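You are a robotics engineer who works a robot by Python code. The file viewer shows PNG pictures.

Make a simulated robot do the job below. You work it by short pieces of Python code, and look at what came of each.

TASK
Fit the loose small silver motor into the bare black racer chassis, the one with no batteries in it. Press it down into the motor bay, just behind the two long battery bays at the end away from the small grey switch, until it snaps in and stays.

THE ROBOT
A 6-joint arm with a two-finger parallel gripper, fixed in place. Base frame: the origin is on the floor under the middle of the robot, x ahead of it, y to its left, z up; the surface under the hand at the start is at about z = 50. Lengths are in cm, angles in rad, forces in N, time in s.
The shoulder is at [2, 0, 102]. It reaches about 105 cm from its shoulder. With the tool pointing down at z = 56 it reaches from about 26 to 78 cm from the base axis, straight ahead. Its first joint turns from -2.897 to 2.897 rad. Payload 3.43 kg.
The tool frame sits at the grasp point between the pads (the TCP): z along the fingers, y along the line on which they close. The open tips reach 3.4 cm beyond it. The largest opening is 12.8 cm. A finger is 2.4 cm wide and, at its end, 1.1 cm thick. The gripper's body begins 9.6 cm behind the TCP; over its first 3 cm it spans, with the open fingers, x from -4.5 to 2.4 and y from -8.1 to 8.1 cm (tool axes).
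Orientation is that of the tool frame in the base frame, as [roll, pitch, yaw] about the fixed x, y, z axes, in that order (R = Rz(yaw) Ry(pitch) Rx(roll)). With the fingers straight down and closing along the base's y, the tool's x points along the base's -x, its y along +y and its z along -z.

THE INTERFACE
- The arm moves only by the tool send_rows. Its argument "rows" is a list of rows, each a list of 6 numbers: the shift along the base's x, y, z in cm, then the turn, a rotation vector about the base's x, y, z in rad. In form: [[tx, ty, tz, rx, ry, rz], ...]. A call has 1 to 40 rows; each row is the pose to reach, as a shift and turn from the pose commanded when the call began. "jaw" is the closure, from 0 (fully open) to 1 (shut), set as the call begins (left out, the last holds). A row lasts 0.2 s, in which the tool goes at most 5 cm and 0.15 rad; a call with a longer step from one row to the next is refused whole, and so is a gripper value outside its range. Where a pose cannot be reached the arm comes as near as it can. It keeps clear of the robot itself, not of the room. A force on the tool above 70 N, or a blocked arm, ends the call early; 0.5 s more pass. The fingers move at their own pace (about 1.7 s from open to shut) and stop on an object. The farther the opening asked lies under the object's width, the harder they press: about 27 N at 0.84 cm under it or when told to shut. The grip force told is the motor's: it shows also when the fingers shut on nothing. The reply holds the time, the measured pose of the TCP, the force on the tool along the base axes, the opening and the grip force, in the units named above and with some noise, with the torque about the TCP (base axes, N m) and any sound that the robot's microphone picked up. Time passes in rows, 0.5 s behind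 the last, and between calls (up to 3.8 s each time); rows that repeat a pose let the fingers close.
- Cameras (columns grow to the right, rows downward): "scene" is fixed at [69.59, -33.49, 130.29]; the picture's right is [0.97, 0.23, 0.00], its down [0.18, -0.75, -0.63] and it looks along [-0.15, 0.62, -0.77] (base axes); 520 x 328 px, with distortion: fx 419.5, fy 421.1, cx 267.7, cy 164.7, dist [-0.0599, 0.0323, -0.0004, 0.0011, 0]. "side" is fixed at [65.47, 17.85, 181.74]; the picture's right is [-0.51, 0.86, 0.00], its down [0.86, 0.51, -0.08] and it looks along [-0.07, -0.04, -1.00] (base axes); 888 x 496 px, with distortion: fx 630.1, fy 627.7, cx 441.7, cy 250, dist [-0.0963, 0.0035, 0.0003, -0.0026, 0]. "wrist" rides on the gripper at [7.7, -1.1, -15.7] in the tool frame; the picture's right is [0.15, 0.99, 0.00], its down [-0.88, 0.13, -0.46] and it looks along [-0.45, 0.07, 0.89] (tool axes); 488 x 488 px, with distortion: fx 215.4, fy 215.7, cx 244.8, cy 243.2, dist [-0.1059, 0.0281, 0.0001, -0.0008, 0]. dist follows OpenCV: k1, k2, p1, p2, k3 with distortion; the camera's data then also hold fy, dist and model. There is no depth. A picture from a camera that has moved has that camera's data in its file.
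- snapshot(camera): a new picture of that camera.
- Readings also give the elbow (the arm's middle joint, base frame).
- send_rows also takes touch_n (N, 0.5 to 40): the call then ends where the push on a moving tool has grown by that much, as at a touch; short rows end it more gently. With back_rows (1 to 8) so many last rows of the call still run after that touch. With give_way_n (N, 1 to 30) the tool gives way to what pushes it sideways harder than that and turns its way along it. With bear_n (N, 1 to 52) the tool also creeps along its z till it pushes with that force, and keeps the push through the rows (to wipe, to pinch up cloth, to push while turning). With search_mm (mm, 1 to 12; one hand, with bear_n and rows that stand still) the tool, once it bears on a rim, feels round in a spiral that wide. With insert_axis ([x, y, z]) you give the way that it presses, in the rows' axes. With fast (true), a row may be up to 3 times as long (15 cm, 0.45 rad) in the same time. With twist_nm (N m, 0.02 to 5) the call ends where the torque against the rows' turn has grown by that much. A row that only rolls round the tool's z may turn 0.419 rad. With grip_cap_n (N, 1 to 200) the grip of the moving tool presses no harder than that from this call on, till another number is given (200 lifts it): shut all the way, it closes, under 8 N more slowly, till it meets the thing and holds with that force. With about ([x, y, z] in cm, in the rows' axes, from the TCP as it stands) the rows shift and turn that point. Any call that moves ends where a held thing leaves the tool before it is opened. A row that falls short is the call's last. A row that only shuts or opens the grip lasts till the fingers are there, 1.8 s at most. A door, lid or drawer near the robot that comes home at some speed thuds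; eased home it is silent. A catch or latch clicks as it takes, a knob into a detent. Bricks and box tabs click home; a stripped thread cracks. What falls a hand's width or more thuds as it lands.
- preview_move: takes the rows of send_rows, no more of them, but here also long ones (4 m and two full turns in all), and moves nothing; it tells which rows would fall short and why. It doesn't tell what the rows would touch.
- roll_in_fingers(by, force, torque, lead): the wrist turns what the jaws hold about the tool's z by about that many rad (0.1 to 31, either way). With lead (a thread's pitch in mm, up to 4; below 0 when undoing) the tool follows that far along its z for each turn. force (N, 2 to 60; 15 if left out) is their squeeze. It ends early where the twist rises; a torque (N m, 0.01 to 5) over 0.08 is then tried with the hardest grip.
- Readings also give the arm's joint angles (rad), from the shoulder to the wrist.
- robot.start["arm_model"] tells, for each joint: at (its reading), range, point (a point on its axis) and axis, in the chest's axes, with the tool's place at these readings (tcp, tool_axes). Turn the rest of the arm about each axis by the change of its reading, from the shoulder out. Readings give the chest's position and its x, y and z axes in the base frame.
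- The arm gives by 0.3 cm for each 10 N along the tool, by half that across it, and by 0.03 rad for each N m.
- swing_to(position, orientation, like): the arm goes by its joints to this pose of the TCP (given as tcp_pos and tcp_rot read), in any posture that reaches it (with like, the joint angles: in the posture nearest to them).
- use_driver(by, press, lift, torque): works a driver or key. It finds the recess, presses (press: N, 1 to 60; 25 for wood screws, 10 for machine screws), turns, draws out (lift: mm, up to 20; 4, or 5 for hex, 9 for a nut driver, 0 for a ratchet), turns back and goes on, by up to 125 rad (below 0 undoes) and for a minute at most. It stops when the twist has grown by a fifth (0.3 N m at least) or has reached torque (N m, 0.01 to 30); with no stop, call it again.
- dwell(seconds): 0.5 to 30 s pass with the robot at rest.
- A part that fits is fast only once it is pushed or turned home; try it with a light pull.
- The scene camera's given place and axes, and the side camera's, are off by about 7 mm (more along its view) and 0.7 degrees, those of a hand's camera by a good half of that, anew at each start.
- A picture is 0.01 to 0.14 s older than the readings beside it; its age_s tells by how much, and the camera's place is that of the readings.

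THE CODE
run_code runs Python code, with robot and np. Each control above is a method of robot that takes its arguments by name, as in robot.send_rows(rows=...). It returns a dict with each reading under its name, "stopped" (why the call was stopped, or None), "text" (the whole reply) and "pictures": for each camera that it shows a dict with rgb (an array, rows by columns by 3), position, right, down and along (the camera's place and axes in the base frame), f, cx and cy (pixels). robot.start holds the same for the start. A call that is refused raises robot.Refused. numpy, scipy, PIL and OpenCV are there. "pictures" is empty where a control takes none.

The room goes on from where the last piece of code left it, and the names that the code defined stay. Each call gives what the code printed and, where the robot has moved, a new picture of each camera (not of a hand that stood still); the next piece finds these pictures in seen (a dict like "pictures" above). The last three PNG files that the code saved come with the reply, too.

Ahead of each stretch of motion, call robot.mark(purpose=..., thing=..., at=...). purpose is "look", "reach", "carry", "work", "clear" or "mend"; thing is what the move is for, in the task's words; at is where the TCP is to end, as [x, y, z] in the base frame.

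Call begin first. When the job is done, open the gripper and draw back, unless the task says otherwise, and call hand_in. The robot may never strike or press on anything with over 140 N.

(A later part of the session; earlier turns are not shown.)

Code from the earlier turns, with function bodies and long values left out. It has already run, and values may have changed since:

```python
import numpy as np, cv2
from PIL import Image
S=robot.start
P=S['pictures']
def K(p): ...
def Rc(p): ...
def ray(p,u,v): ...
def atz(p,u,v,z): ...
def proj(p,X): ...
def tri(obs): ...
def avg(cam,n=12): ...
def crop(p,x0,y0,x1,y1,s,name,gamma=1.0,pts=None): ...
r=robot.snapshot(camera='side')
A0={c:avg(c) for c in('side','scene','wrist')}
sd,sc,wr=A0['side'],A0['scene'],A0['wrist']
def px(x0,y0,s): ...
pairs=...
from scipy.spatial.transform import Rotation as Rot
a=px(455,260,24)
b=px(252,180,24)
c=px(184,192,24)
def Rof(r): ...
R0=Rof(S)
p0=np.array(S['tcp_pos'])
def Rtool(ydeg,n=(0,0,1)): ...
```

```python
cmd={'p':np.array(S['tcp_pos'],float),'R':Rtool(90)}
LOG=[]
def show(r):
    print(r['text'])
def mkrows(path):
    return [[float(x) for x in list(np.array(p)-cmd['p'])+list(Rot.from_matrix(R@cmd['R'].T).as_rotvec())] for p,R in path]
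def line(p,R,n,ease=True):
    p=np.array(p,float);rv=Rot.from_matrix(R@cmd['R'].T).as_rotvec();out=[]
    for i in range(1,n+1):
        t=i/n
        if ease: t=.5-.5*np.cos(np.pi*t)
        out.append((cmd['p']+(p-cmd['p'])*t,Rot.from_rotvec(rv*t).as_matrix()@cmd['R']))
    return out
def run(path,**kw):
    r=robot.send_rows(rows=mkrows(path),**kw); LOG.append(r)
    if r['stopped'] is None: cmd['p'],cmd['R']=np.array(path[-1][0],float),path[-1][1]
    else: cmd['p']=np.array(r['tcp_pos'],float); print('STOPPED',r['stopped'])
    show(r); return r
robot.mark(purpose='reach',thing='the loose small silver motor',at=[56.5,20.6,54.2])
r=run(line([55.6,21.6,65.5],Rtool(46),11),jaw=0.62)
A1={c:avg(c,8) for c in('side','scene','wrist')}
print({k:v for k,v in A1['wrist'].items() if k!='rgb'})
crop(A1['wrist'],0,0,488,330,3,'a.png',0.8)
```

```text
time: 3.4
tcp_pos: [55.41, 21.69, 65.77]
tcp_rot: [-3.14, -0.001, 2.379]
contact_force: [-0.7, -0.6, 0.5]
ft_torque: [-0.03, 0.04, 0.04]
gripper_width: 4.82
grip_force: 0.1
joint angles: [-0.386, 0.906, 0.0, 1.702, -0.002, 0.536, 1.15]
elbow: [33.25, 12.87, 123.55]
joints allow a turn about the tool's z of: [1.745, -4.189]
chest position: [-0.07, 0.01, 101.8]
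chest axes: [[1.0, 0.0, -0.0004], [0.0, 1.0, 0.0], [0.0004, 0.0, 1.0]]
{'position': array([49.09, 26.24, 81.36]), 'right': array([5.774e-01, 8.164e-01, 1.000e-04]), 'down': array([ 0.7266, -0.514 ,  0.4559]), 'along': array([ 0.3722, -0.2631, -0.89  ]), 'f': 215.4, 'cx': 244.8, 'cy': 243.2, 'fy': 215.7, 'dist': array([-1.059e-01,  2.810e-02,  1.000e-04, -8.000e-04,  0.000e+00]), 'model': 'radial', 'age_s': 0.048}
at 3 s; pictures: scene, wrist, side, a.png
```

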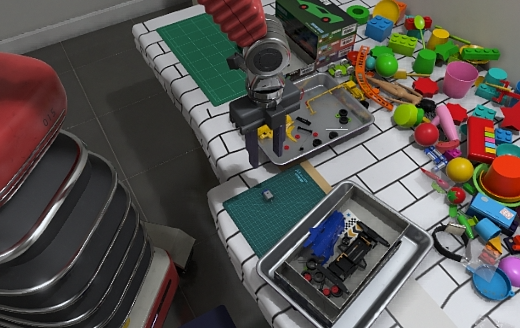

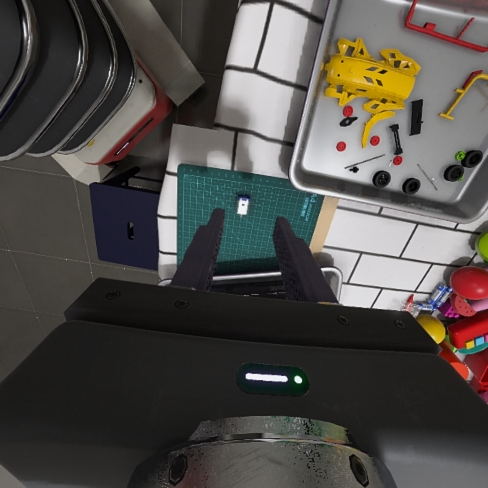

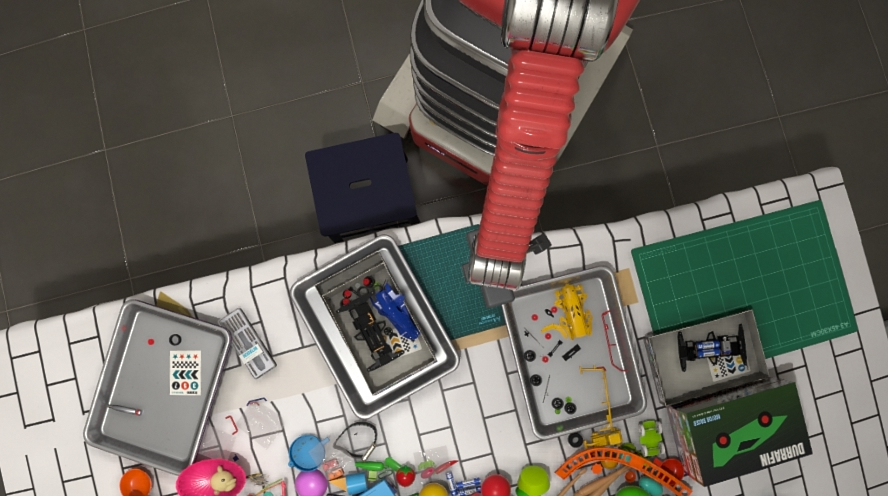

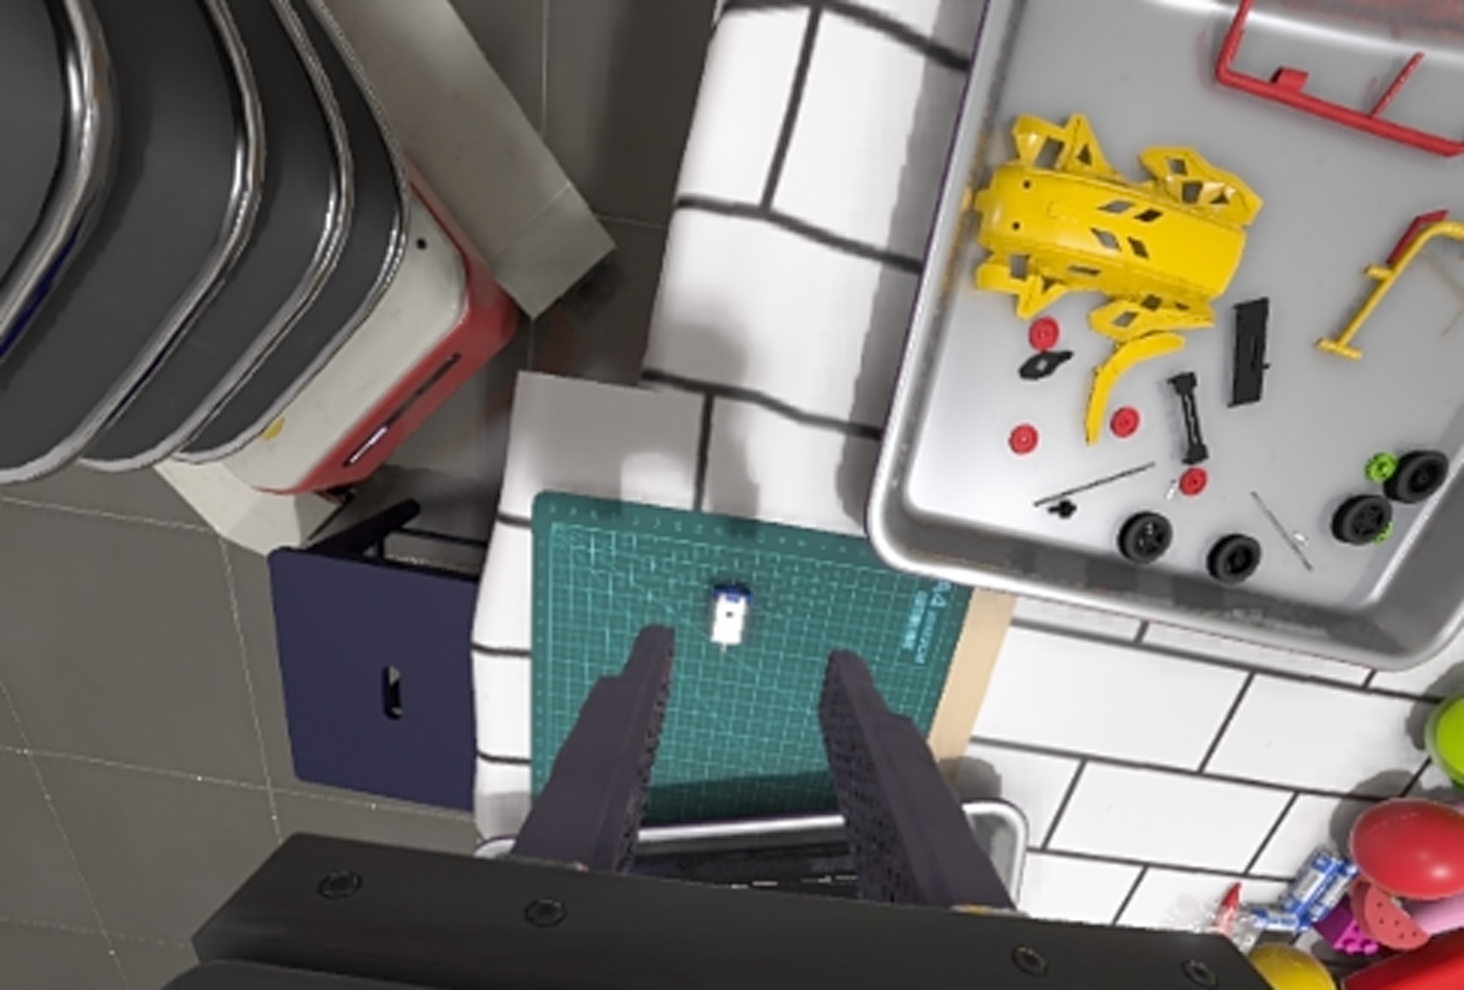

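```python
R1=r
def samp(p,X,gray=False):
    sh=X.shape[:-1]; c=(X.reshape(-1,3)-p['position'])@Rc(p).T
    x=c[:,0]/c[:,2];y=c[:,1]/c[:,2];k1,k2,p1,p2,k3=p['dist'];r2=x*x+y*y;d=1+k1*r2+k2*r2*r2
    u=p['f']*(x*d+2*p1*x*y+p2*(r2+2*x*x))+p['cx'];v=p['fy']*(y*d+p1*(r2+2*y*y)+2*p2*x*y)+p['cy']
    u[c[:,2]<=0]=-99
    im=np.asarray(p['rgb'],np.float32)
    if gray: im=im.mean(2)
    return cv2.remap(im,u.reshape(sh).astype(np.float32),v.reshape(sh).astype(np.float32),cv2.INTER_CUBIC)
def grid(c,ex,ey,w,h,res):
    i=(np.arange(int(round(w/res))+1)*res-w/2);j=(np.arange(int(round(h/res))+1)*res-h/2)
    return np.array(c,float)+i[None,:,None]*np.array(ex,float)+j[:,None,None]*np.array(ey,float)
def sv(a,name,gamma=1): Image.fromarray((255*(np.clip(a,0,255)/255)**gamma).astype(np.uint8)).save(name)
G=grid([60,35,50],[0,1,0],[1,0,0],70,70,0.1)
O=[samp(p,G) for p in (sd,sc,wr,A1['wrist'])]
sv(np.vstack([np.hstack(O[:2]),np.hstack(O[2:])]),'a.png')
crop(A1['wrist'],200,180,310,260,12,'b.png',0.6)
crop(A1['scene'],220,80,320,210,8,'c.png',0.6)
for i in range(3): print(robot.snapshot(camera='wrist')['pictures']['wrist']['position'])
```

```text
[49.09 26.24 81.36]
[49.09 26.24 81.36]
[49.09 26.24 81.36]
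at 3 s; pictures: a.png, b.png, c.png
```

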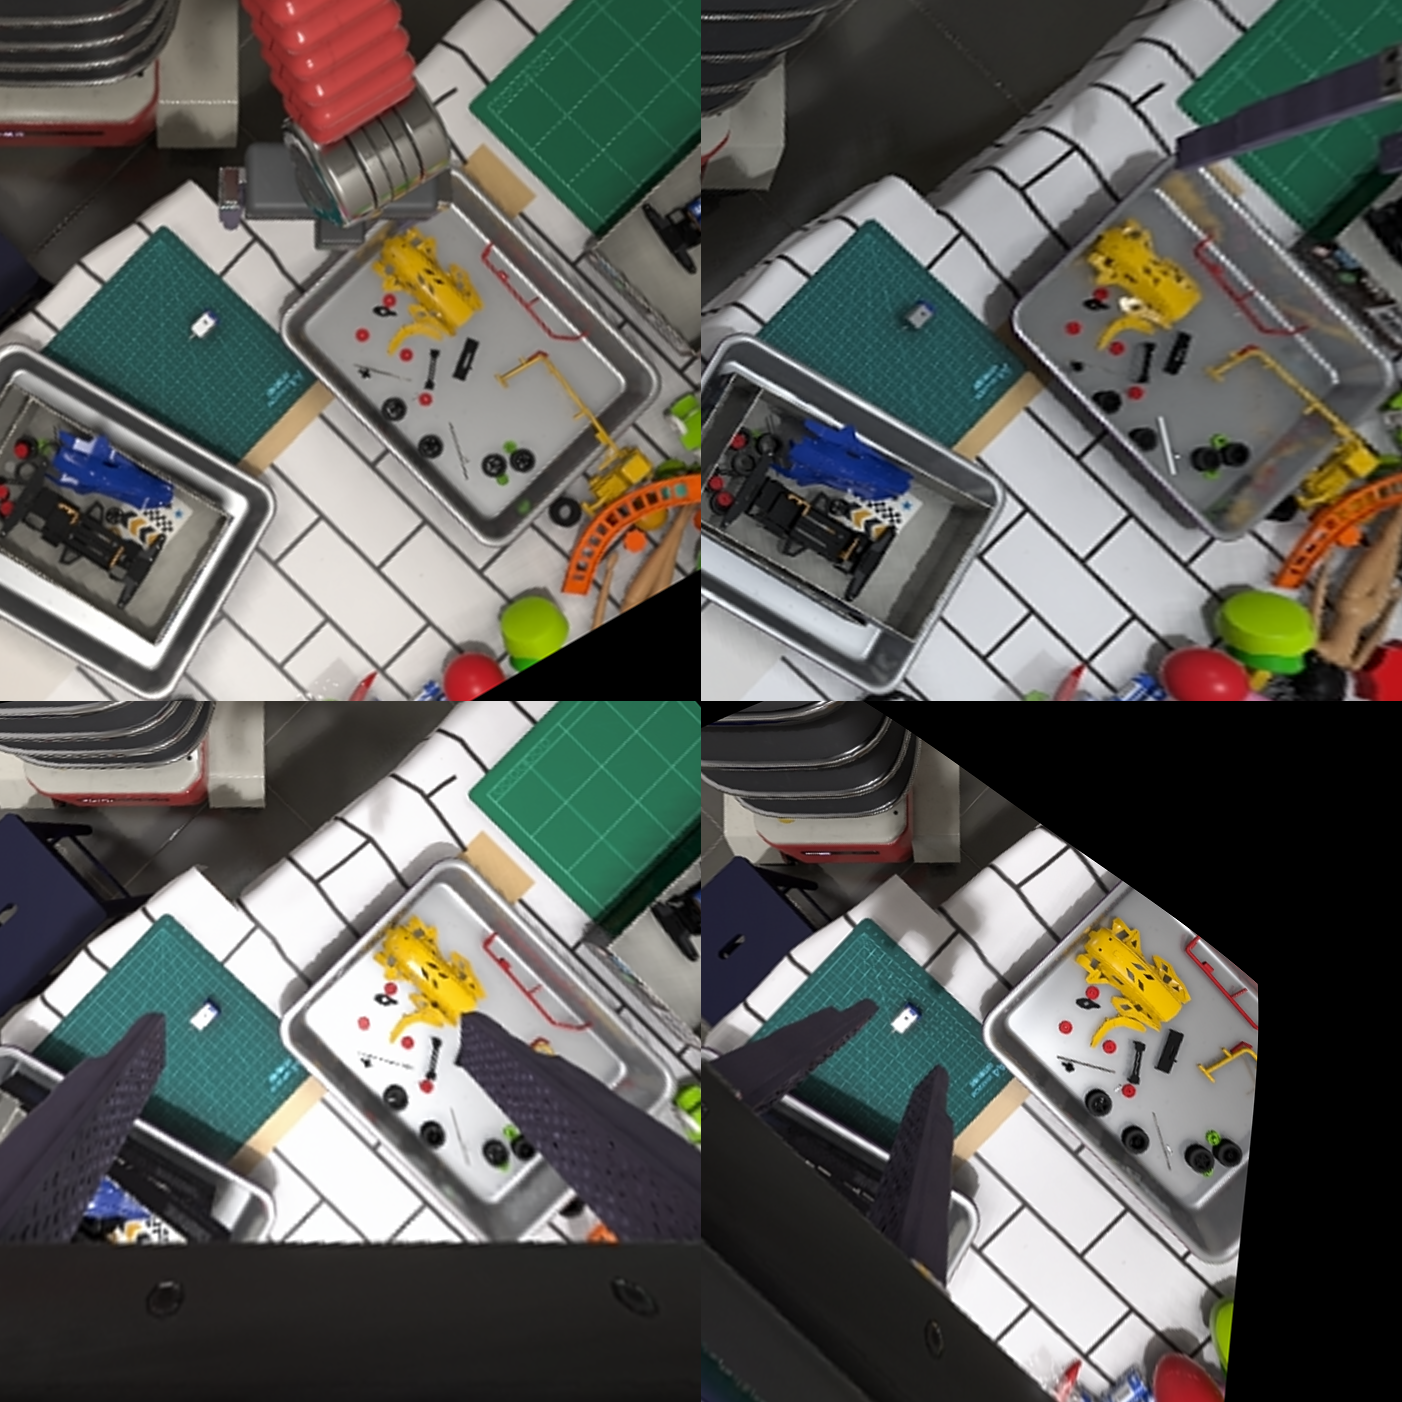

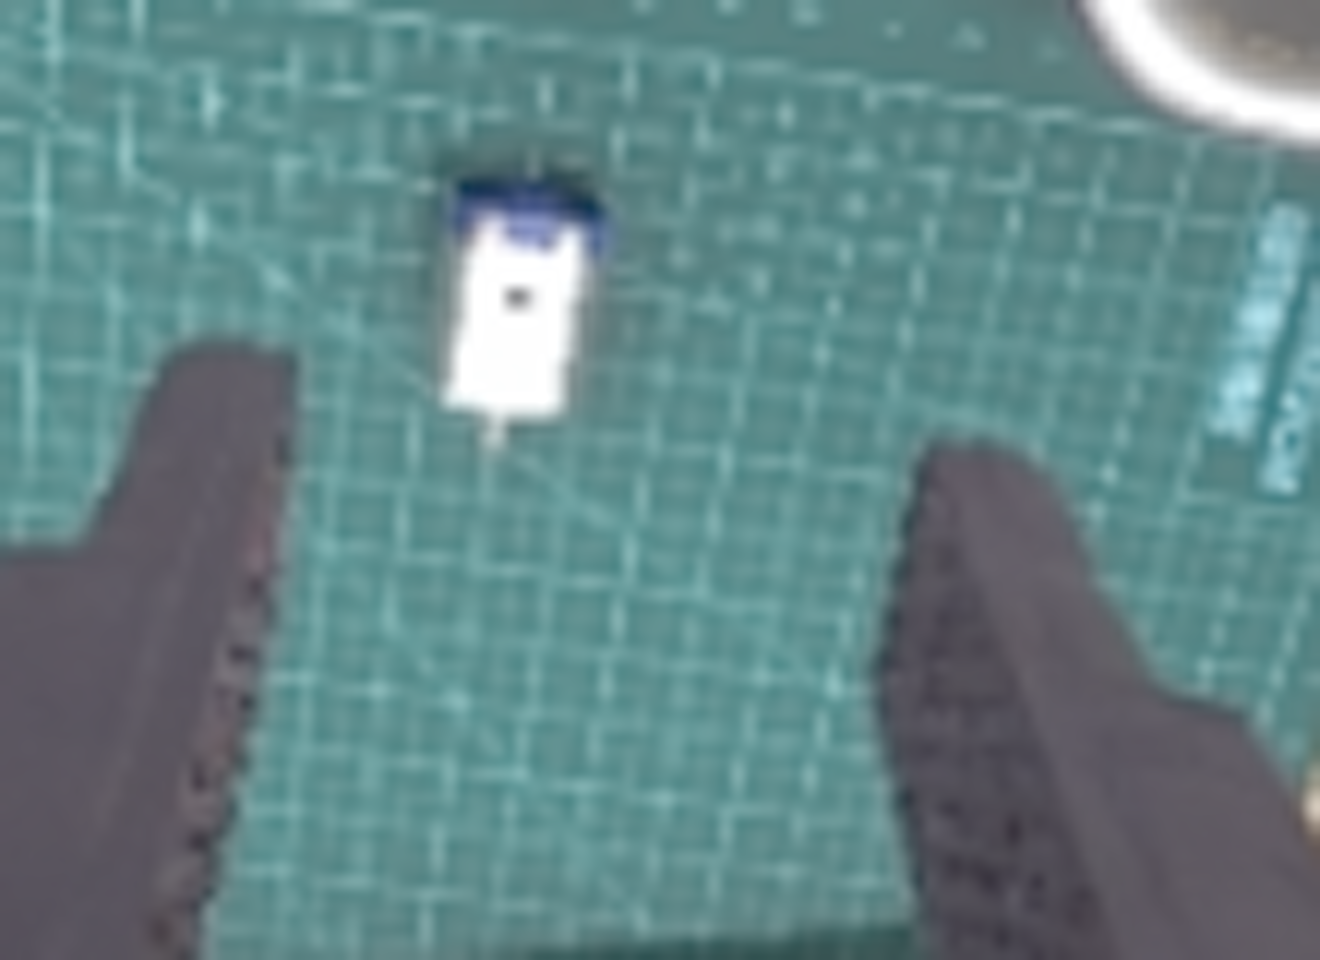

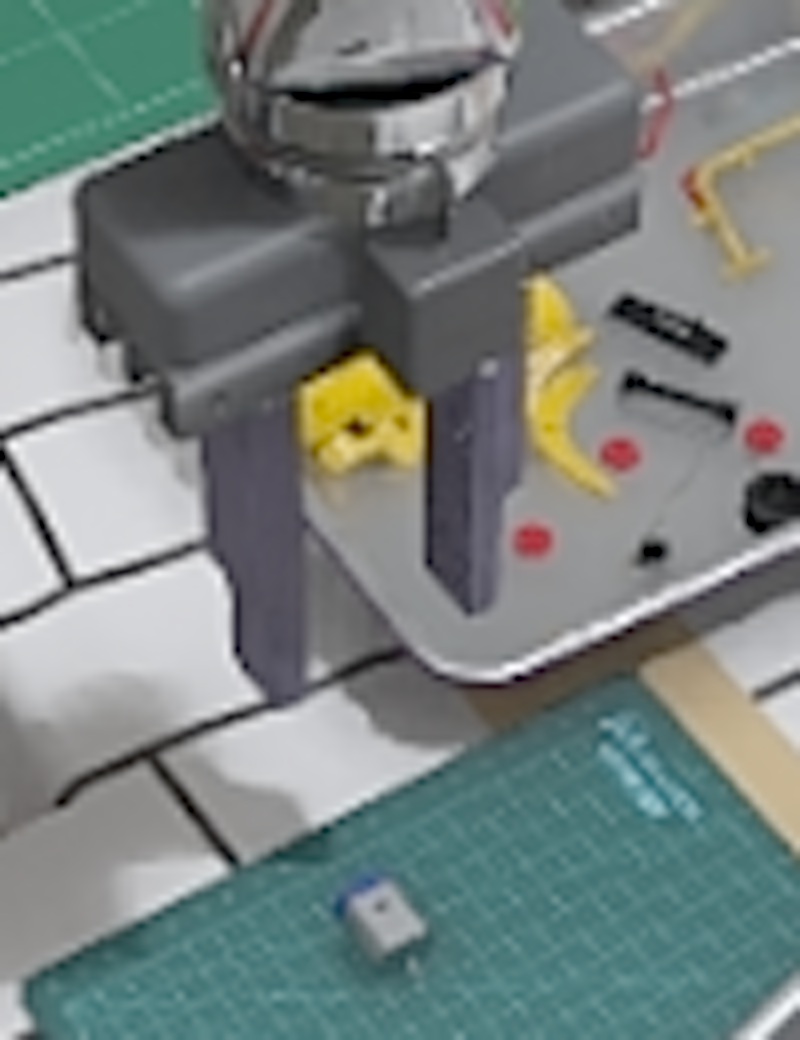

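```python
from scipy.optimize import least_squares
views={'side':dict(p=sd,cam='side'),'scene':dict(p=sc,cam='scene'),'side1':dict(p=A1['side'],cam='side'),
 'w0':dict(p=wr,cam='wrist',r=S),'w1':dict(p=A1['wrist'],cam='wrist',r=R1)}
cal={'side':np.zeros(6),'scene':np.zeros(6),'wrist':np.zeros(6)}; vd={}
def adj(p,d):
    q=dict(p);R=Rc(p);U,_,Vt=np.linalg.svd(R);R=U@Vt
    q['position']=np.array(p['position'])+R.T@d[:3]
    R2=(R.T@Rot.from_rotvec(d[3:]).as_matrix()).T
    q['right'],q['down'],q['along']=R2;return q
def V(n): return adj(views[n]['p'],cal[views[n]['cam']]+vd.get(n,np.zeros(6)))
def match(pr,pv,X,half=1.5,srch=1.6,res=0.05,nrm=None,blur=0.1):
    ex,ey=(np.array([0,1.,0]),np.array([1.,0,0])) if nrm is None else nrm
    T=samp(pr,grid(X,ex,ey,2*half,2*half,res));I=samp(pv,grid(X,ex,ey,2*(half+srch),2*(half+srch),res))
    T=cv2.GaussianBlur(T,(0,0),blur/res);I=cv2.GaussianBlur(I,(0,0),blur/res)
    M=cv2.matchTemplate(I,T,cv2.TM_CCOEFF_NORMED);j,i=np.unravel_index(M.argmax(),M.shape)
    if min(i,j)==0 or i==M.shape[1]-1 or j==M.shape[0]-1: return None,0
    di=.5*(M[j,i-1]-M[j,i+1])/(M[j,i-1]-2*M[j,i]+M[j,i+1]);dj=.5*(M[j-1,i]-M[j+1,i])/(M[j-1,i]-2*M[j,i]+M[j+1,i])
    Y=np.array(X)+ex*((i+di)*res-srch)+ey*((j+dj)*res-srch)
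    return proj(pv,Y)[0],float(M[j,i])
F={}
def addf(name,ref,col,row,z,flat=False):
    X=np.array([25+row*.1,col*.1,50.]);uv=proj(views[ref]['p'],X)[0]
    F[name]=dict(ref=ref,uv=uv,X=atz(V(ref),*uv,z),flat=flat)
for i,(c_,r_) in enumerate([(261,234),(317,518),(277,553),(363,475),(386,580),(344,622),(427,532),(489,595),(237,591),(302,662),(451,637),(294,420),(232,268),(430,103),(518,217),(487,147)]): addf('t%d'%i,'side',c_,r_,50,True)
for i,(c_,r_,z) in enumerate([(163,232,50.3),(362,335,51),(390,300,51),(406,355,51),(425,399,51),(474,106,50.3),(285,385,50.3),(365,372,51),(566,85,50.3),(535,122,50.3),(572,155,50.3)]): addf('m%d'%i,'side',c_,r_,z)
for i,(c_,r_) in enumerate([(320,182),(352,147)]): addf('u%d'%i,'w0',c_,r_,50,True)
def rematch(names,vs,srch=1.6,thr=.85):
    for n in names:
        f=F[n];f.setdefault('obs',{})[f['ref']]=f['uv']
        X=atz(V(f['ref']),*f['uv'],f['X'][2])
        for v in vs:
            if v==f['ref']: continue
            f['obs'].pop(v,None)
            pv=V(v);u=proj(pv,X)[0];h,w=pv['rgb'].shape[:2]
            if not(8<u[0]<w-8 and 8<u[1]<h-8): continue
            uv,s=match(V(f['ref']),pv,X,half=f.get('half',1.5),srch=srch,nrm=f.get('nrm'))
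            if s>thr: f['obs'][v]=uv
rematch(F,['side','scene','w0','w1'])
c1=px(200,180,12)
F['hole']=dict(X=np.array([56.3,20.7,51.8]),flat=False,manual=True,obs={'side':a(438,333),'scene':b(372,318),'w0':c(420,370),'w1':c1(517,297)})
def fproj(p,X):
    c=(np.atleast_2d(X)-p['position'])@Rc(p).T
    x=c[:,0]/c[:,2];y=c[:,1]/c[:,2];k1,k2,p1,p2,k3=p['dist'];r2=x*x+y*y;d=1+k1*r2+k2*r2*r2
    return np.column_stack([p['f']*(x*d+2*p1*x*y+p2*(r2+2*x*x))+p['cx'],p['fy']*(y*d+p1*(r2+2*y*y)+2*p2*x*y)+p['cy']])
extra=None
def BA(verbose=True):
    global ztab
    ns=[n for n in F if len(F[n]['obs'])>=2];wv=[v for v in views if views[v]['cam']=='wrist']
    x0=np.concatenate([cal['side'],cal['scene'],cal['wrist']]+[vd.get(v,np.zeros(6)) for v in wv]+[[50.]]+[F[n]['X'] for n in ns])
    idx={v:[i for i,n in enumerate(ns) if v in F[n]['obs']] for v in views};ob={v:np.array([F[ns[i]]['obs'][v] for i in idx[v]]) for v in views}
    fl=[i for i,n in enumerate(ns) if F[n]['flat']];k=18+6*len(wv)
    def res(x,rep=False):
        cal['side'],cal['scene'],cal['wrist']=x[:6],x[6:12],x[12:18]
        for i,v in enumerate(wv): vd[v]=x[18+6*i:24+6*i]
        X=x[k+1:].reshape(-1,3);o=[]
        for v in views:
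            if idx[v]:
                e=fproj(V(v),X[idx[v]])-ob[v];o.append(e.ravel()/.25)
                if rep: print(v,len(e),'rms',np.sqrt((e**2).mean()).round(2),[(ns[idx[v][i]],e[i].round(1).tolist()) for i in range(len(e)) if np.abs(e[i]).max()>.7])
        o=[np.sign(e)*np.sqrt(4*np.log1p(e*e/4)) for e in o]
        s=np.array([.5,.5,.8,.009,.009,.009]);o+=[x[:6]/s,x[6:12]/s,x[12:18]/(s*.55)]
        for v in wv:o.append(vd[v]/np.array([.03,.03,.03,.001,.001,.001]))
        o.append((X[fl,2]-x[k])/.08);o.append([(x[k]-50)/.5])
        if extra: o.append(extra())
        return np.concatenate(o)
    s=least_squares(res,x0,x_scale='jac');res(s.x,verbose);C=np.linalg.inv(s.jac.T@s.jac);sg=np.sqrt(np.diag(C))
    for i,n in enumerate(ns):F[n]['X']=s.x[k+1+3*i:k+4+3*i].copy();F[n]['sg']=sg[k+1+3*i:k+4+3*i]
    ztab=s.x[k]
    if verbose:
        for i,c_ in enumerate(cal): print(c_,cal[c_].round(4),sg[6*i:6*i+6].round(4))
        print('table',ztab,sg[k]); print({v:vd[v].round(3).tolist() for v in wv})
np.set_printoptions(suppress=True,precision=3,linewidth=160)
BA();print(F['hole'])
print({n:list(F[n]['obs']) for n in F})
```

```text
side 26 rms 0.1 []
scene 20 rms 0.09 []
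w0 13 rms 0.09 []
w1 19 rms 0.07 []
side [ 0.22  -0.285  0.483  0.005  0.001 -0.002] [0.41  0.43  0.504 0.003 0.003 0.004]
scene [ 0.119  0.112 -0.529 -0.006 -0.007 -0.004] [0.31  0.356 0.385 0.003 0.003 0.003]
wrist [-0.242  0.236 -0.051 -0.    -0.006  0.   ] [0.141 0.169 0.251 0.003 0.003 0.003]
table 49.66359618072708 0.3263990271495097
{'w0': [0.001, 0.006, 0.002, -0.0, 0.0, 0.0], 'w1': [-0.004, -0.003, -0.002, 0.0, -0.0, -0.0]}
{'X': array([56.253, 20.234, 51.407]), 'flat': False, 'manual': True, 'obs': {'side': (472.7708333333333, 273.3958333333333), 'scene': (267.0208333333333, 192.77083333333334), 'w0': (201.02083333333334, 206.9375), 'w1': (242.625, 204.29166666666666)}, 'sg': array([0.124, 0.112, 0.325])}
{'t0': ['side', 'scene', 'w0', 'w1'], 't1': ['side', 'scene', 'w1'], 't2': ['side', 'w1'], 't3': ['side', 'scene', 'w1'], 't4': ['side', 'scene', 'w1'], 't5': ['side', 'scene', 'w1'], 't6': ['side', 'scene', 'w1'], 't7': ['side', 'scene', 'w1'], 't8': ['side'], 't9': ['side', 'scene'], 't10': ['side', 'scene', 'w1'], 't11': ['side', 'scene', 'w0'], 't12': ['side', 'scene', 'w0'], 't13': ['side'], 't14': ['side', 'w0'], 't15': ['side', 'w0'], 'm0': ['side', 'scene', 'w0', 'w1'], 'm1': ['side', 'scene', 'w1'], 'm2': ['side', 'scene', 'w1'], 'm3': ['side', 'w1'], 'm4': ['side', 'scene', 'w1'], 'm5': ['side', 'scene', 'w0'], 'm6': ['side', 'scene', 'w1'], 'm7': ['side', 'w1'], 'm8': ['side', 'w0'], 'm9': ['side', 'w0'], 'm10': ['side', 'w0'], 'u0': ['w0', 'scene', 'w1'], 'u1': ['w0', 'scene', 'w1'], 'hole': ['side', 'scene', 'w0', 'w1']}
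at 3 s; pictures: none, as the robot has not moved
```

```python
robot.mark(purpose='reach',thing='the loose small silver motor',at=[56.3,20.2,53.8])
r=run(line([56.45,20.1,56.6],Rtool(46),7),jaw=0.72)
def addview(n,r,sceneToo=True):
    views['w'+n]=dict(p=avg('wrist',8),cam='wrist',r=r)
    if sceneToo:
        views['scene'+n]=dict(p=avg('scene',8),cam='scene');views['side'+n]=dict(p=avg('side',6),cam='side')
addview('2',r)
auto=[n for n in F if not F[n].get('manual')]
rematch(auto,['side','scene','w0','w1','w2'],srch=.5,thr=.8)
BA();print(F['hole']['X'])
crop(V('w2'),205,185,305,265,13,'a.png',0.7,pts=proj(V('w2'),F['hole']['X']))
crop(V('scene2'),235,150,305,215,14,'b.png',0.6)
```

```text
time: 5.1
tcp_pos: [56.38, 20.02, 56.47]
tcp_rot: [-3.141, 0.0, 2.373]
contact_force: [-0.3, -0.2, -0.2]
ft_torque: [-0.03, 0.01, -0.02]
gripper_width: 3.62
grip_force: 0.1
joint angles: [-0.354, 1.101, 0.0, 1.602, -0.002, 0.44, 1.124]
elbow: [37.26, 12.99, 116.34]
joints allow a turn about the tool's z of: [1.92, -4.014]
chest position: [-0.07, 0.01, 101.8]
chest axes: [[1.0, 0.0, -0.0005], [0.0, 1.0, 0.0], [0.0005, 0.0, 1.0]]
side 26 rms 0.19 [('m9', [1.2, -0.2])]
scene 20 rms 0.09 []
w0 21 rms 0.12 []
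w1 19 rms 0.07 []
w2 12 rms 0.09 []
side [ 0.173 -0.197  0.46   0.006  0.001 -0.002] [0.401 0.423 0.402 0.003 0.003 0.004]
scene [ 0.047  0.078 -0.477 -0.006 -0.007 -0.003] [0.305 0.344 0.307 0.003 0.003 0.003]
wrist [-0.149  0.109 -0.165 -0.003 -0.008  0.   ] [0.119 0.158 0.246 0.002 0.003 0.003]
table 49.73920710531761 0.29341435644627206
{'w0': [-0.0, 0.003, 0.001, -0.0, 0.0, -0.0], 'w1': [-0.04, 0.013, -0.002, -0.0, -0.001, -0.0], 'w2': [0.038, -0.015, -0.0, 0.0, 0.001, 0.0]}
[56.2   20.218 51.483]
at 5 s; pictures: scene, wrist, side, a.png, b.png
```

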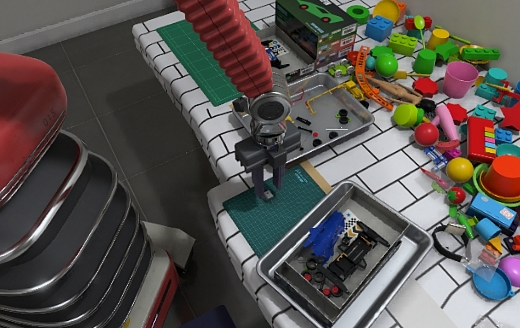

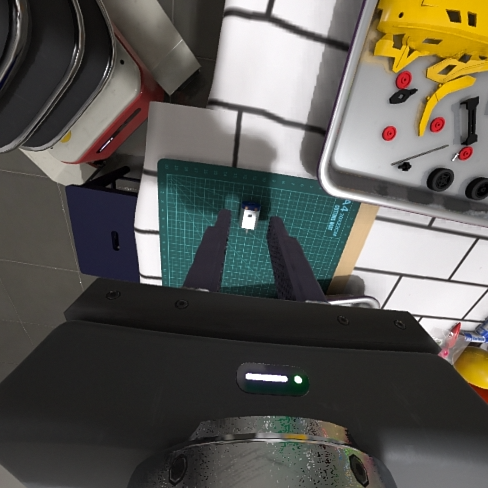

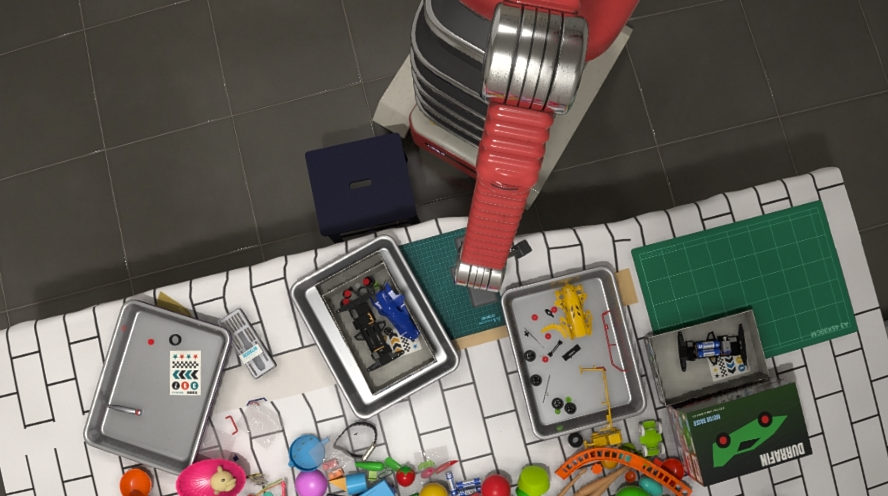

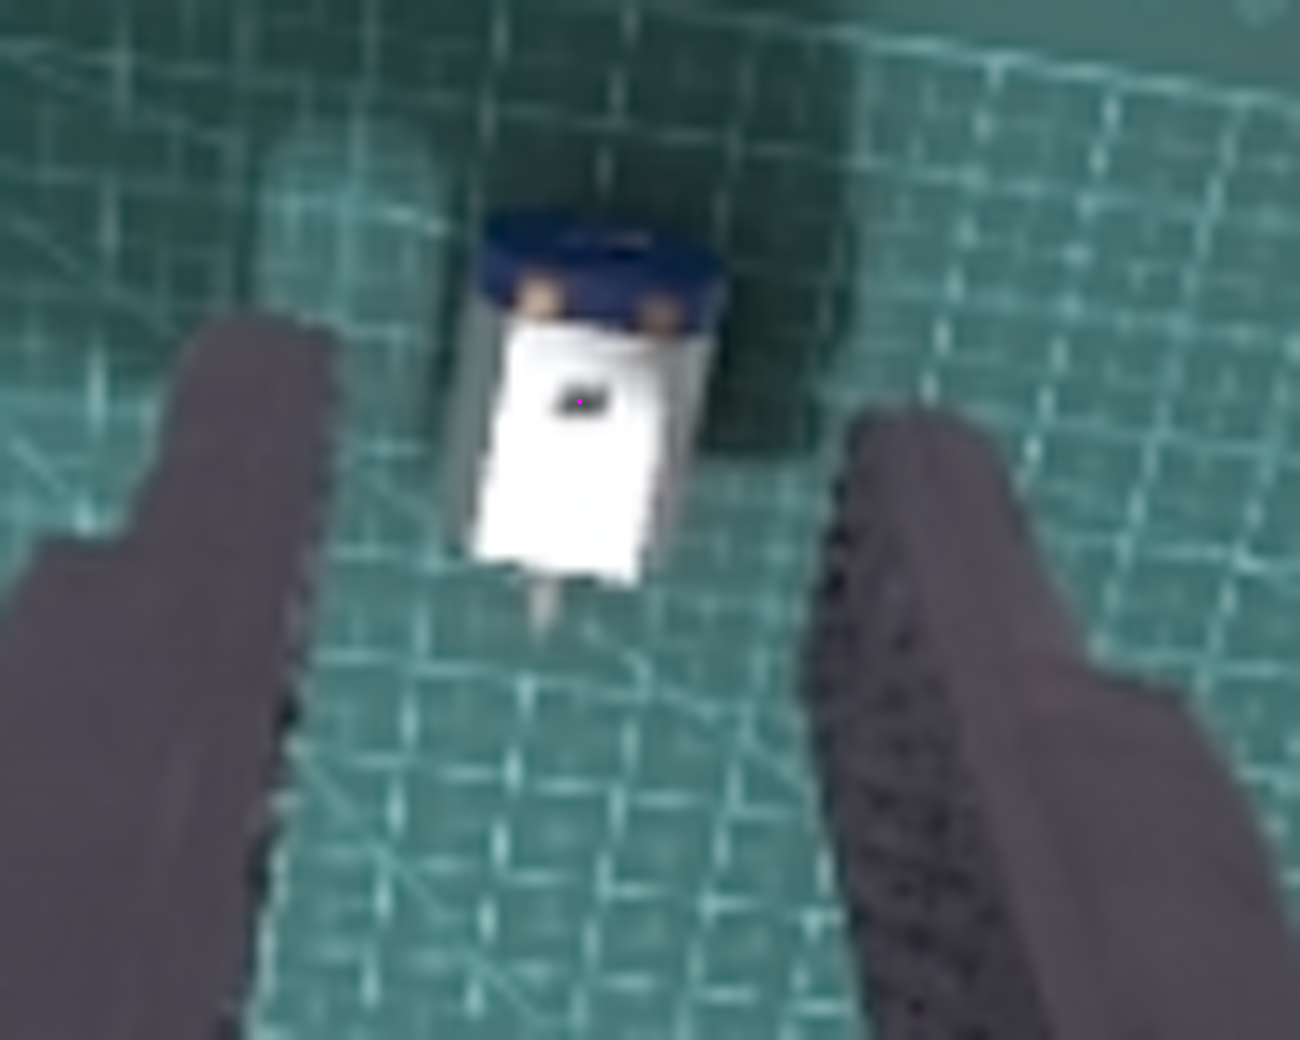

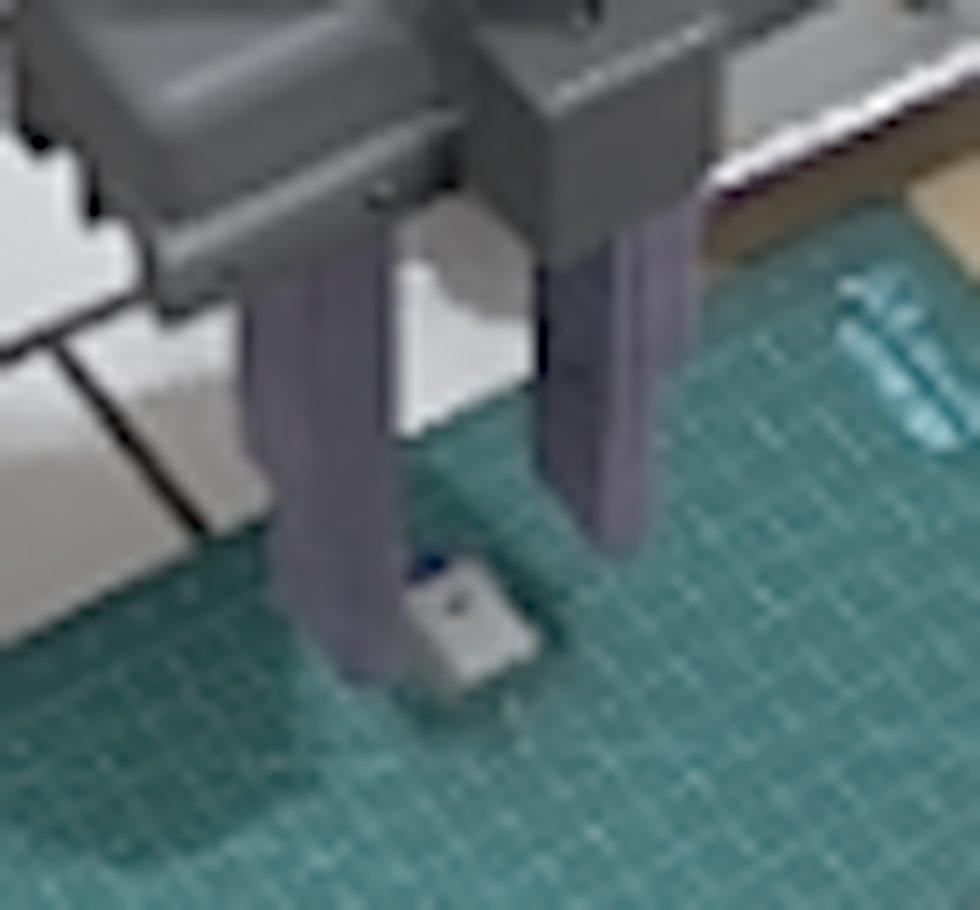

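```python
views['scene1']=dict(p=A1['scene'],cam='scene')
c2=px(205,185,13);s2=px(235,150,14);s1=px(220,80,8)
F['hole']['obs']['w2']=c2(582,401); F.pop('m9',None)
def toolpose(wn):
    v=views[wn];r=v['r'];Rt=Rof(r);pt=np.array(r['tcp_pos'],float)
    a_=adj(v['p'],np.zeros(6));b_=adj(v['p'],vd.get(wn,np.zeros(6)))
    D=Rc(b_).T@Rc(a_); return b_['position']+D@(pt-a_['position']),D@Rt
for wn in('w0','w1','w2'):
    pt,Rt=toolpose(wn);q=adj(views[wn]['p'],vd[wn]);print(Rt.T@(q['position']-pt),Rt.T@q['along'],Rt.T@q['right'])
tips=[('scene2','w2',1,1,3.6,s2(538,455)),('scene2','w2',-1,1,3.6,s2(598,558)),('scene2','w2',-1,-1,3.6,s2(408,668)),
('scene1','w1',1,1,4.85,s1(427,563)),('scene1','w1',-1,1,4.85,s1(470,619)),('scene1','w1',-1,-1,4.85,s1(305,697)),
('w2','w2',1,-1,3.6,c2(340,322)),('w2','w2',1,1,3.6,c2(852,403)),('w2','w2',-1,1,3.6,c2(803,670)),
('w1','w1',1,-1,4.85,c1(298,345)),('w1','w1',1,1,4.85,c1(922,435)),('w1','w1',-1,1,4.85,c1(872,675))]
def tipres():
    o=[];tp={w:toolpose(w) for w in set(t[1] for t in tips)};vv={v:V(v) for v in set(t[0] for t in tips)}
    for v,wn,sx,sy,w,uv in tips:
        pt,Rt=tp[wn];o.append(fproj(vv[v],pt+Rt@[1.2*sx,sy*w/2,3.4])[0]-uv)
    return np.array(o)
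print(tipres())
extra=lambda:tipres().ravel()/.6
BA();print(tipres());print(F['hole']['X'],F['hole']['sg'],F['m0']['X'],F['m6']['X'])
zt=F['hole']['X'][2]
X=np.array([atz(V('w2'),*c2(*q),zt) for q in[(473,557),(637,583),(675,337),(510,318),(540,297),(658,315)]]);print(X)
d=(X[2]+X[3]-X[0]-X[1])/2;print(np.degrees(np.arctan2(d[1],d[0])),np.linalg.norm(d),X[:4].mean(0))
pt,Rt=toolpose('w2');P8=[pt+Rt@[1.2*sx,sy*(1.8+t),3.4] for sx in(1,-1) for sy in(1,-1) for t in(0,1.1)]
crop(V('w2'),205,185,305,265,13,'a.png',0.7,pts=proj(V('w2'),P8))
crop(V('scene2'),235,150,305,215,14,'b.png',0.6,pts=proj(V('scene2'),P8))
for k,(u,v) in pairs.items(): print(k,*tri([(V('side'),*u),(V('scene'),*v)]))
```

```text
[  7.803  -1.153 -15.648] [-0.449  0.067  0.891] [0.148 0.989 0.   ]
[  7.728  -1.101 -15.581] [-0.452  0.068  0.889] [ 0.146  0.989 -0.002]
[  7.75   -1.23  -15.789] [-0.451  0.065  0.89 ] [0.146 0.989 0.002]
[[-1.366  0.345]
 [ 0.06   0.187]
 [ 0.184 -0.617]
 [-1.734 -1.151]
 [-0.975 -0.975]
 [ 0.274 -1.114]
 [ 1.564 -0.355]
 [-0.148 -1.243]
 [-1.031  0.805]
 [-0.987 -0.376]
 [-1.71  -0.681]
 [-2.465  2.014]]
side 25 rms 0.1 []
scene 20 rms 0.09 []
w0 20 rms 0.12 []
w1 19 rms 0.07 []
w2 13 rms 0.09 []
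side [ 0.205 -0.253  0.601  0.007  0.001 -0.   ] [0.396 0.421 0.321 0.003 0.003 0.003]
scene [-0.139 -0.146 -0.403 -0.007 -0.006 -0.002] [0.27  0.291 0.248 0.003 0.003 0.003]
wrist [-0.245  0.132 -0.253 -0.002 -0.007  0.002] [0.045 0.045 0.087 0.002 0.002 0.003]
table 49.912612751439944 0.09646871545271808
{'w0': [0.005, 0.002, 0.004, -0.0, 0.0, -0.0], 'w1': [-0.043, 0.017, 0.011, -0.0, -0.002, -0.0], 'w2': [0.038, -0.014, -0.012, 0.0, 0.001, 0.0]}
[[-0.947  0.745]
 [ 0.499  0.601]
 [ 0.627 -0.176]
 [-1.265 -0.605]
 [-0.484 -0.411]
 [ 0.772 -0.51 ]
 [ 2.456 -0.266]
 [ 0.572 -1.226]
 [-0.298  0.737]
 [-0.044 -0.273]
 [-1.001 -0.675]
 [-1.741  1.934]]
[56.108 20.202 51.653] [0.045 0.041 0.099] [46.979 16.035 50.043] [62.287 28.109 50.239]
[[56.683 18.723 51.653]
 [57.645 19.67  51.653]
 [56.103 21.105 51.653]
 [55.228 20.15  51.653]
 [55.226 20.439 51.653]
 [55.879 21.099 51.653]]
136.30748859446913 2.071858470268431 [56.415 19.912 51.653]
rearL screw [76.727  0.482 52.97 ] [0.02, 0.02]
rearR screw [69.91   4.528 53.362] [0.03, 0.03]
frontL [83.589 11.955 53.721] [0.01, 0.01]
star [74.8   17.548 53.442] [0.02, 0.02]
red1 [68.659  2.179 51.753] [0.0, 0.0]
red2 [72.831  0.049 51.682] [0.02, 0.02]
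red3 [74.388  0.724 52.085] [0.01, 0.01]
cu corner [74.879  7.909 54.046] [0.02, 0.02]
cu end [73.884  6.098 53.988] [0.06, 0.06]
wheel [75.025 11.269 52.99 ] [0.03, 0.03]
at 5 s; pictures: a.png, b.png
```

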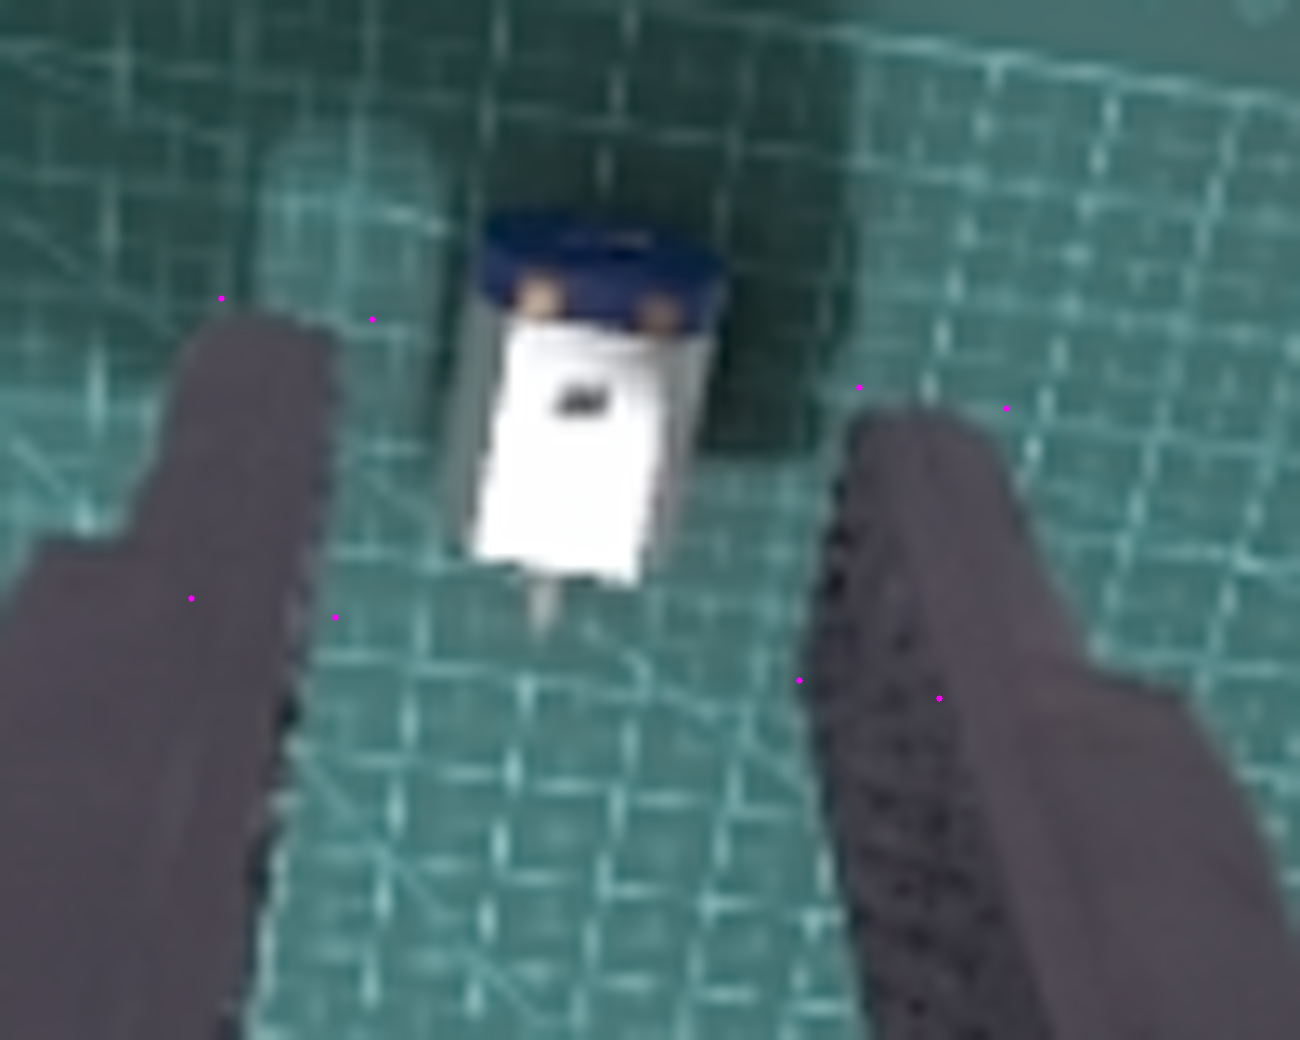

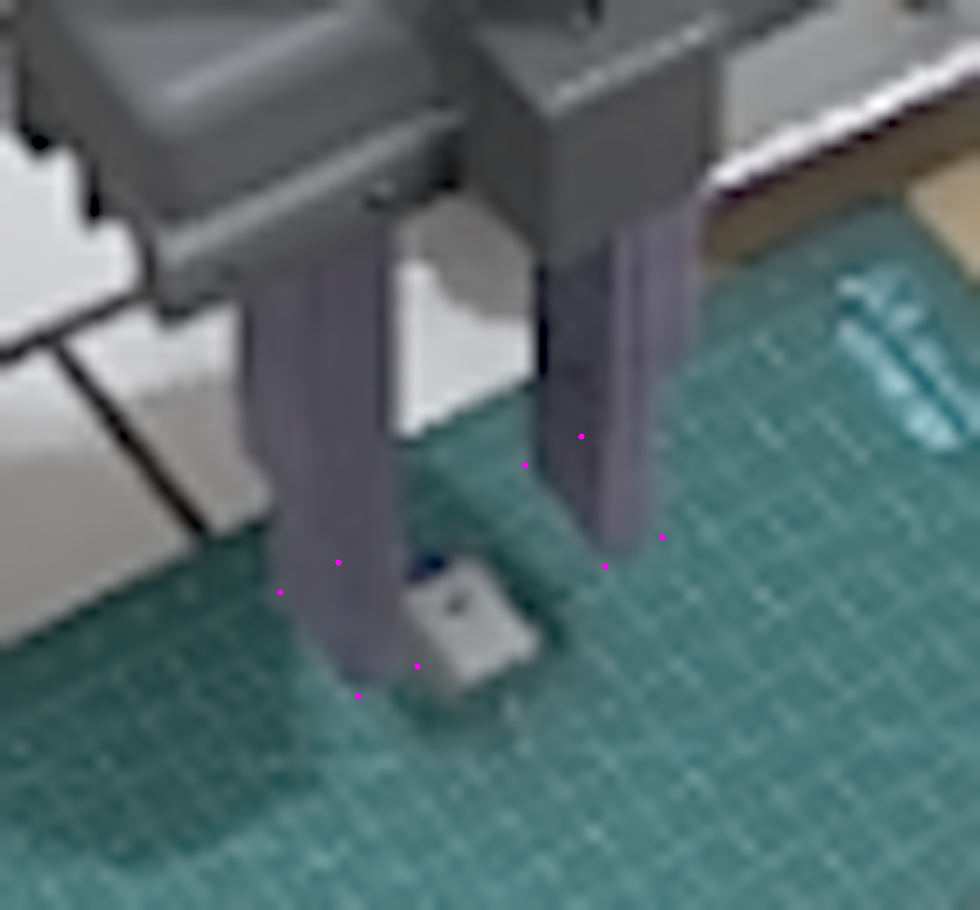

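```python
HE_p=np.array([7.74,-1.14,-15.68])
al=np.array([-.4505,.067,.890]);al/=np.linalg.norm(al);ri=np.array([.147,.989,0]);ri-=al*(ri@al);ri/=np.linalg.norm(ri);HE_R=np.array([ri,np.cross(al,ri),al])
def tool_from_cam(q):
    q=adj(q,np.zeros(6));Rt=Rc(q).T@HE_R;return q['position']-Rt@HE_p,Rt
def toolpose(wn): return tool_from_cam(adj(views[wn]['p'],vd.get(wn,np.zeros(6))))
BA();print(tipres());print(F['hole']['X'],F['hole']['sg'])
for w in('w0','w1','w2'): print(tool_from_cam(views[w]['p'])[0],views[w]['r']['tcp_pos'])
a5=px(280,220,5);b5=px(210,150,5)
B=np.array([tri([(V('side'),*u),(V('scene'),*v)])[0] for u,v in[(a5(783,706),b5(716,175)),(a5(467,874),b5(997,368)),(a5(212,378),b5(650,795)),(a5(520,212),b5(375,557))]]);print(B)
n=np.linalg.svd(B-B.mean(0))[2][2];n*=np.sign(n[2]);print(n,np.degrees(np.arccos(n[2])))
T={k:tri([(V('side'),*u),(V('scene'),*v)])[0] for k,(u,v) in pairs.items()}
cy_=T['frontL']-T['rearL screw'];cy_-=n*(cy_@n);cy_/=np.linalg.norm(cy_);cx_=np.cross(n,cy_)
O0=(T['rearL screw']+T['rearR screw'])/2+cy_*4.5;O0-=n*((O0-T['star'])@n)
Cf=np.array([cx_,cy_,n]);print(Cf,O0)
for k in T:print(k,Cf@(T[k]-O0))
ims=[]
for h in(0.4,1.6):
    G=grid(O0+n*h+cy_*2,cy_,-cx_,17,11,0.022);ims.append(np.hstack([samp(V('side'),G),samp(V('scene'),G)]))
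sv(np.clip(np.vstack(ims)*2,0,255),'a.png',.7)
crop(V('w0'),405,148,488,222,14,'b.png',.6);crop(V('scene2'),250,30,300,80,20,'c.png',.6)
```

```text
side 25 rms 0.1 []
scene 20 rms 0.09 []
w0 20 rms 0.12 []
w1 19 rms 0.07 []
w2 13 rms 0.09 []
side [ 0.184 -0.243  0.655  0.007  0.001  0.   ] [0.396 0.421 0.32  0.003 0.003 0.003]
scene [-0.124 -0.09  -0.385 -0.007 -0.006 -0.002] [0.27  0.291 0.248 0.003 0.003 0.003]
wrist [-0.273  0.142 -0.24  -0.002 -0.008  0.002] [0.045 0.045 0.087 0.002 0.002 0.003]
table 49.92362439773417 0.0964029230955552
{'w0': [0.005, -0.001, 0.003, 0.0, 0.0, -0.0], 'w1': [-0.043, 0.016, 0.009, -0.001, -0.002, -0.0], 'w2': [0.04, -0.011, -0.011, 0.0, 0.001, 0.0]}
[[-1.386  0.605]
 [ 0.061  0.467]
 [ 0.163 -0.316]
 [-0.889 -0.47 ]
 [-0.108 -0.292]
 [ 1.164 -0.366]
 [ 1.345 -0.319]
 [-0.305 -1.278]
 [-1.157  0.812]
 [ 1.043 -0.209]
 [-0.15  -0.612]
 [-0.905  1.918]]
[56.1   20.172 51.659] [0.045 0.041 0.099]
[49.011 28.842 78.651] [49.11, 28.85, 78.7]
[55.477 21.712 65.683] [55.41, 21.69, 65.77]
[56.285 19.939 56.576] [56.38, 20.02, 56.47]
[[74.728 22.595 57.456]
 [86.717 15.398 57.682]
 [75.623 -3.762 54.195]
 [63.608  3.411 53.852]]
[-0.099 -0.125  0.987] 9.179329924975614
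[[-0.857  0.515 -0.02 ]
 [ 0.506  0.848  0.158]
 [-0.099 -0.125  0.987]] [75.743  6.51  52.14 ]
rearL screw [-3.957 -4.526  1.487]
rearR screw [ 3.957 -4.474  2.036]
frontL [-3.957  8.786  0.11 ]
star [ 6.456  9.049 -0.   ]
red1 [ 3.854 -7.352  0.867]
red2 [-0.815 -7.064  0.654]
red3 [-1.81  -5.642  0.813]
cu corner [1.422 1.01  1.796]
cu end [ 1.345 -1.037  2.065]
wheel [3.045 3.766 0.32 ]
at 5 s; pictures: a.png, b.png, c.png
```

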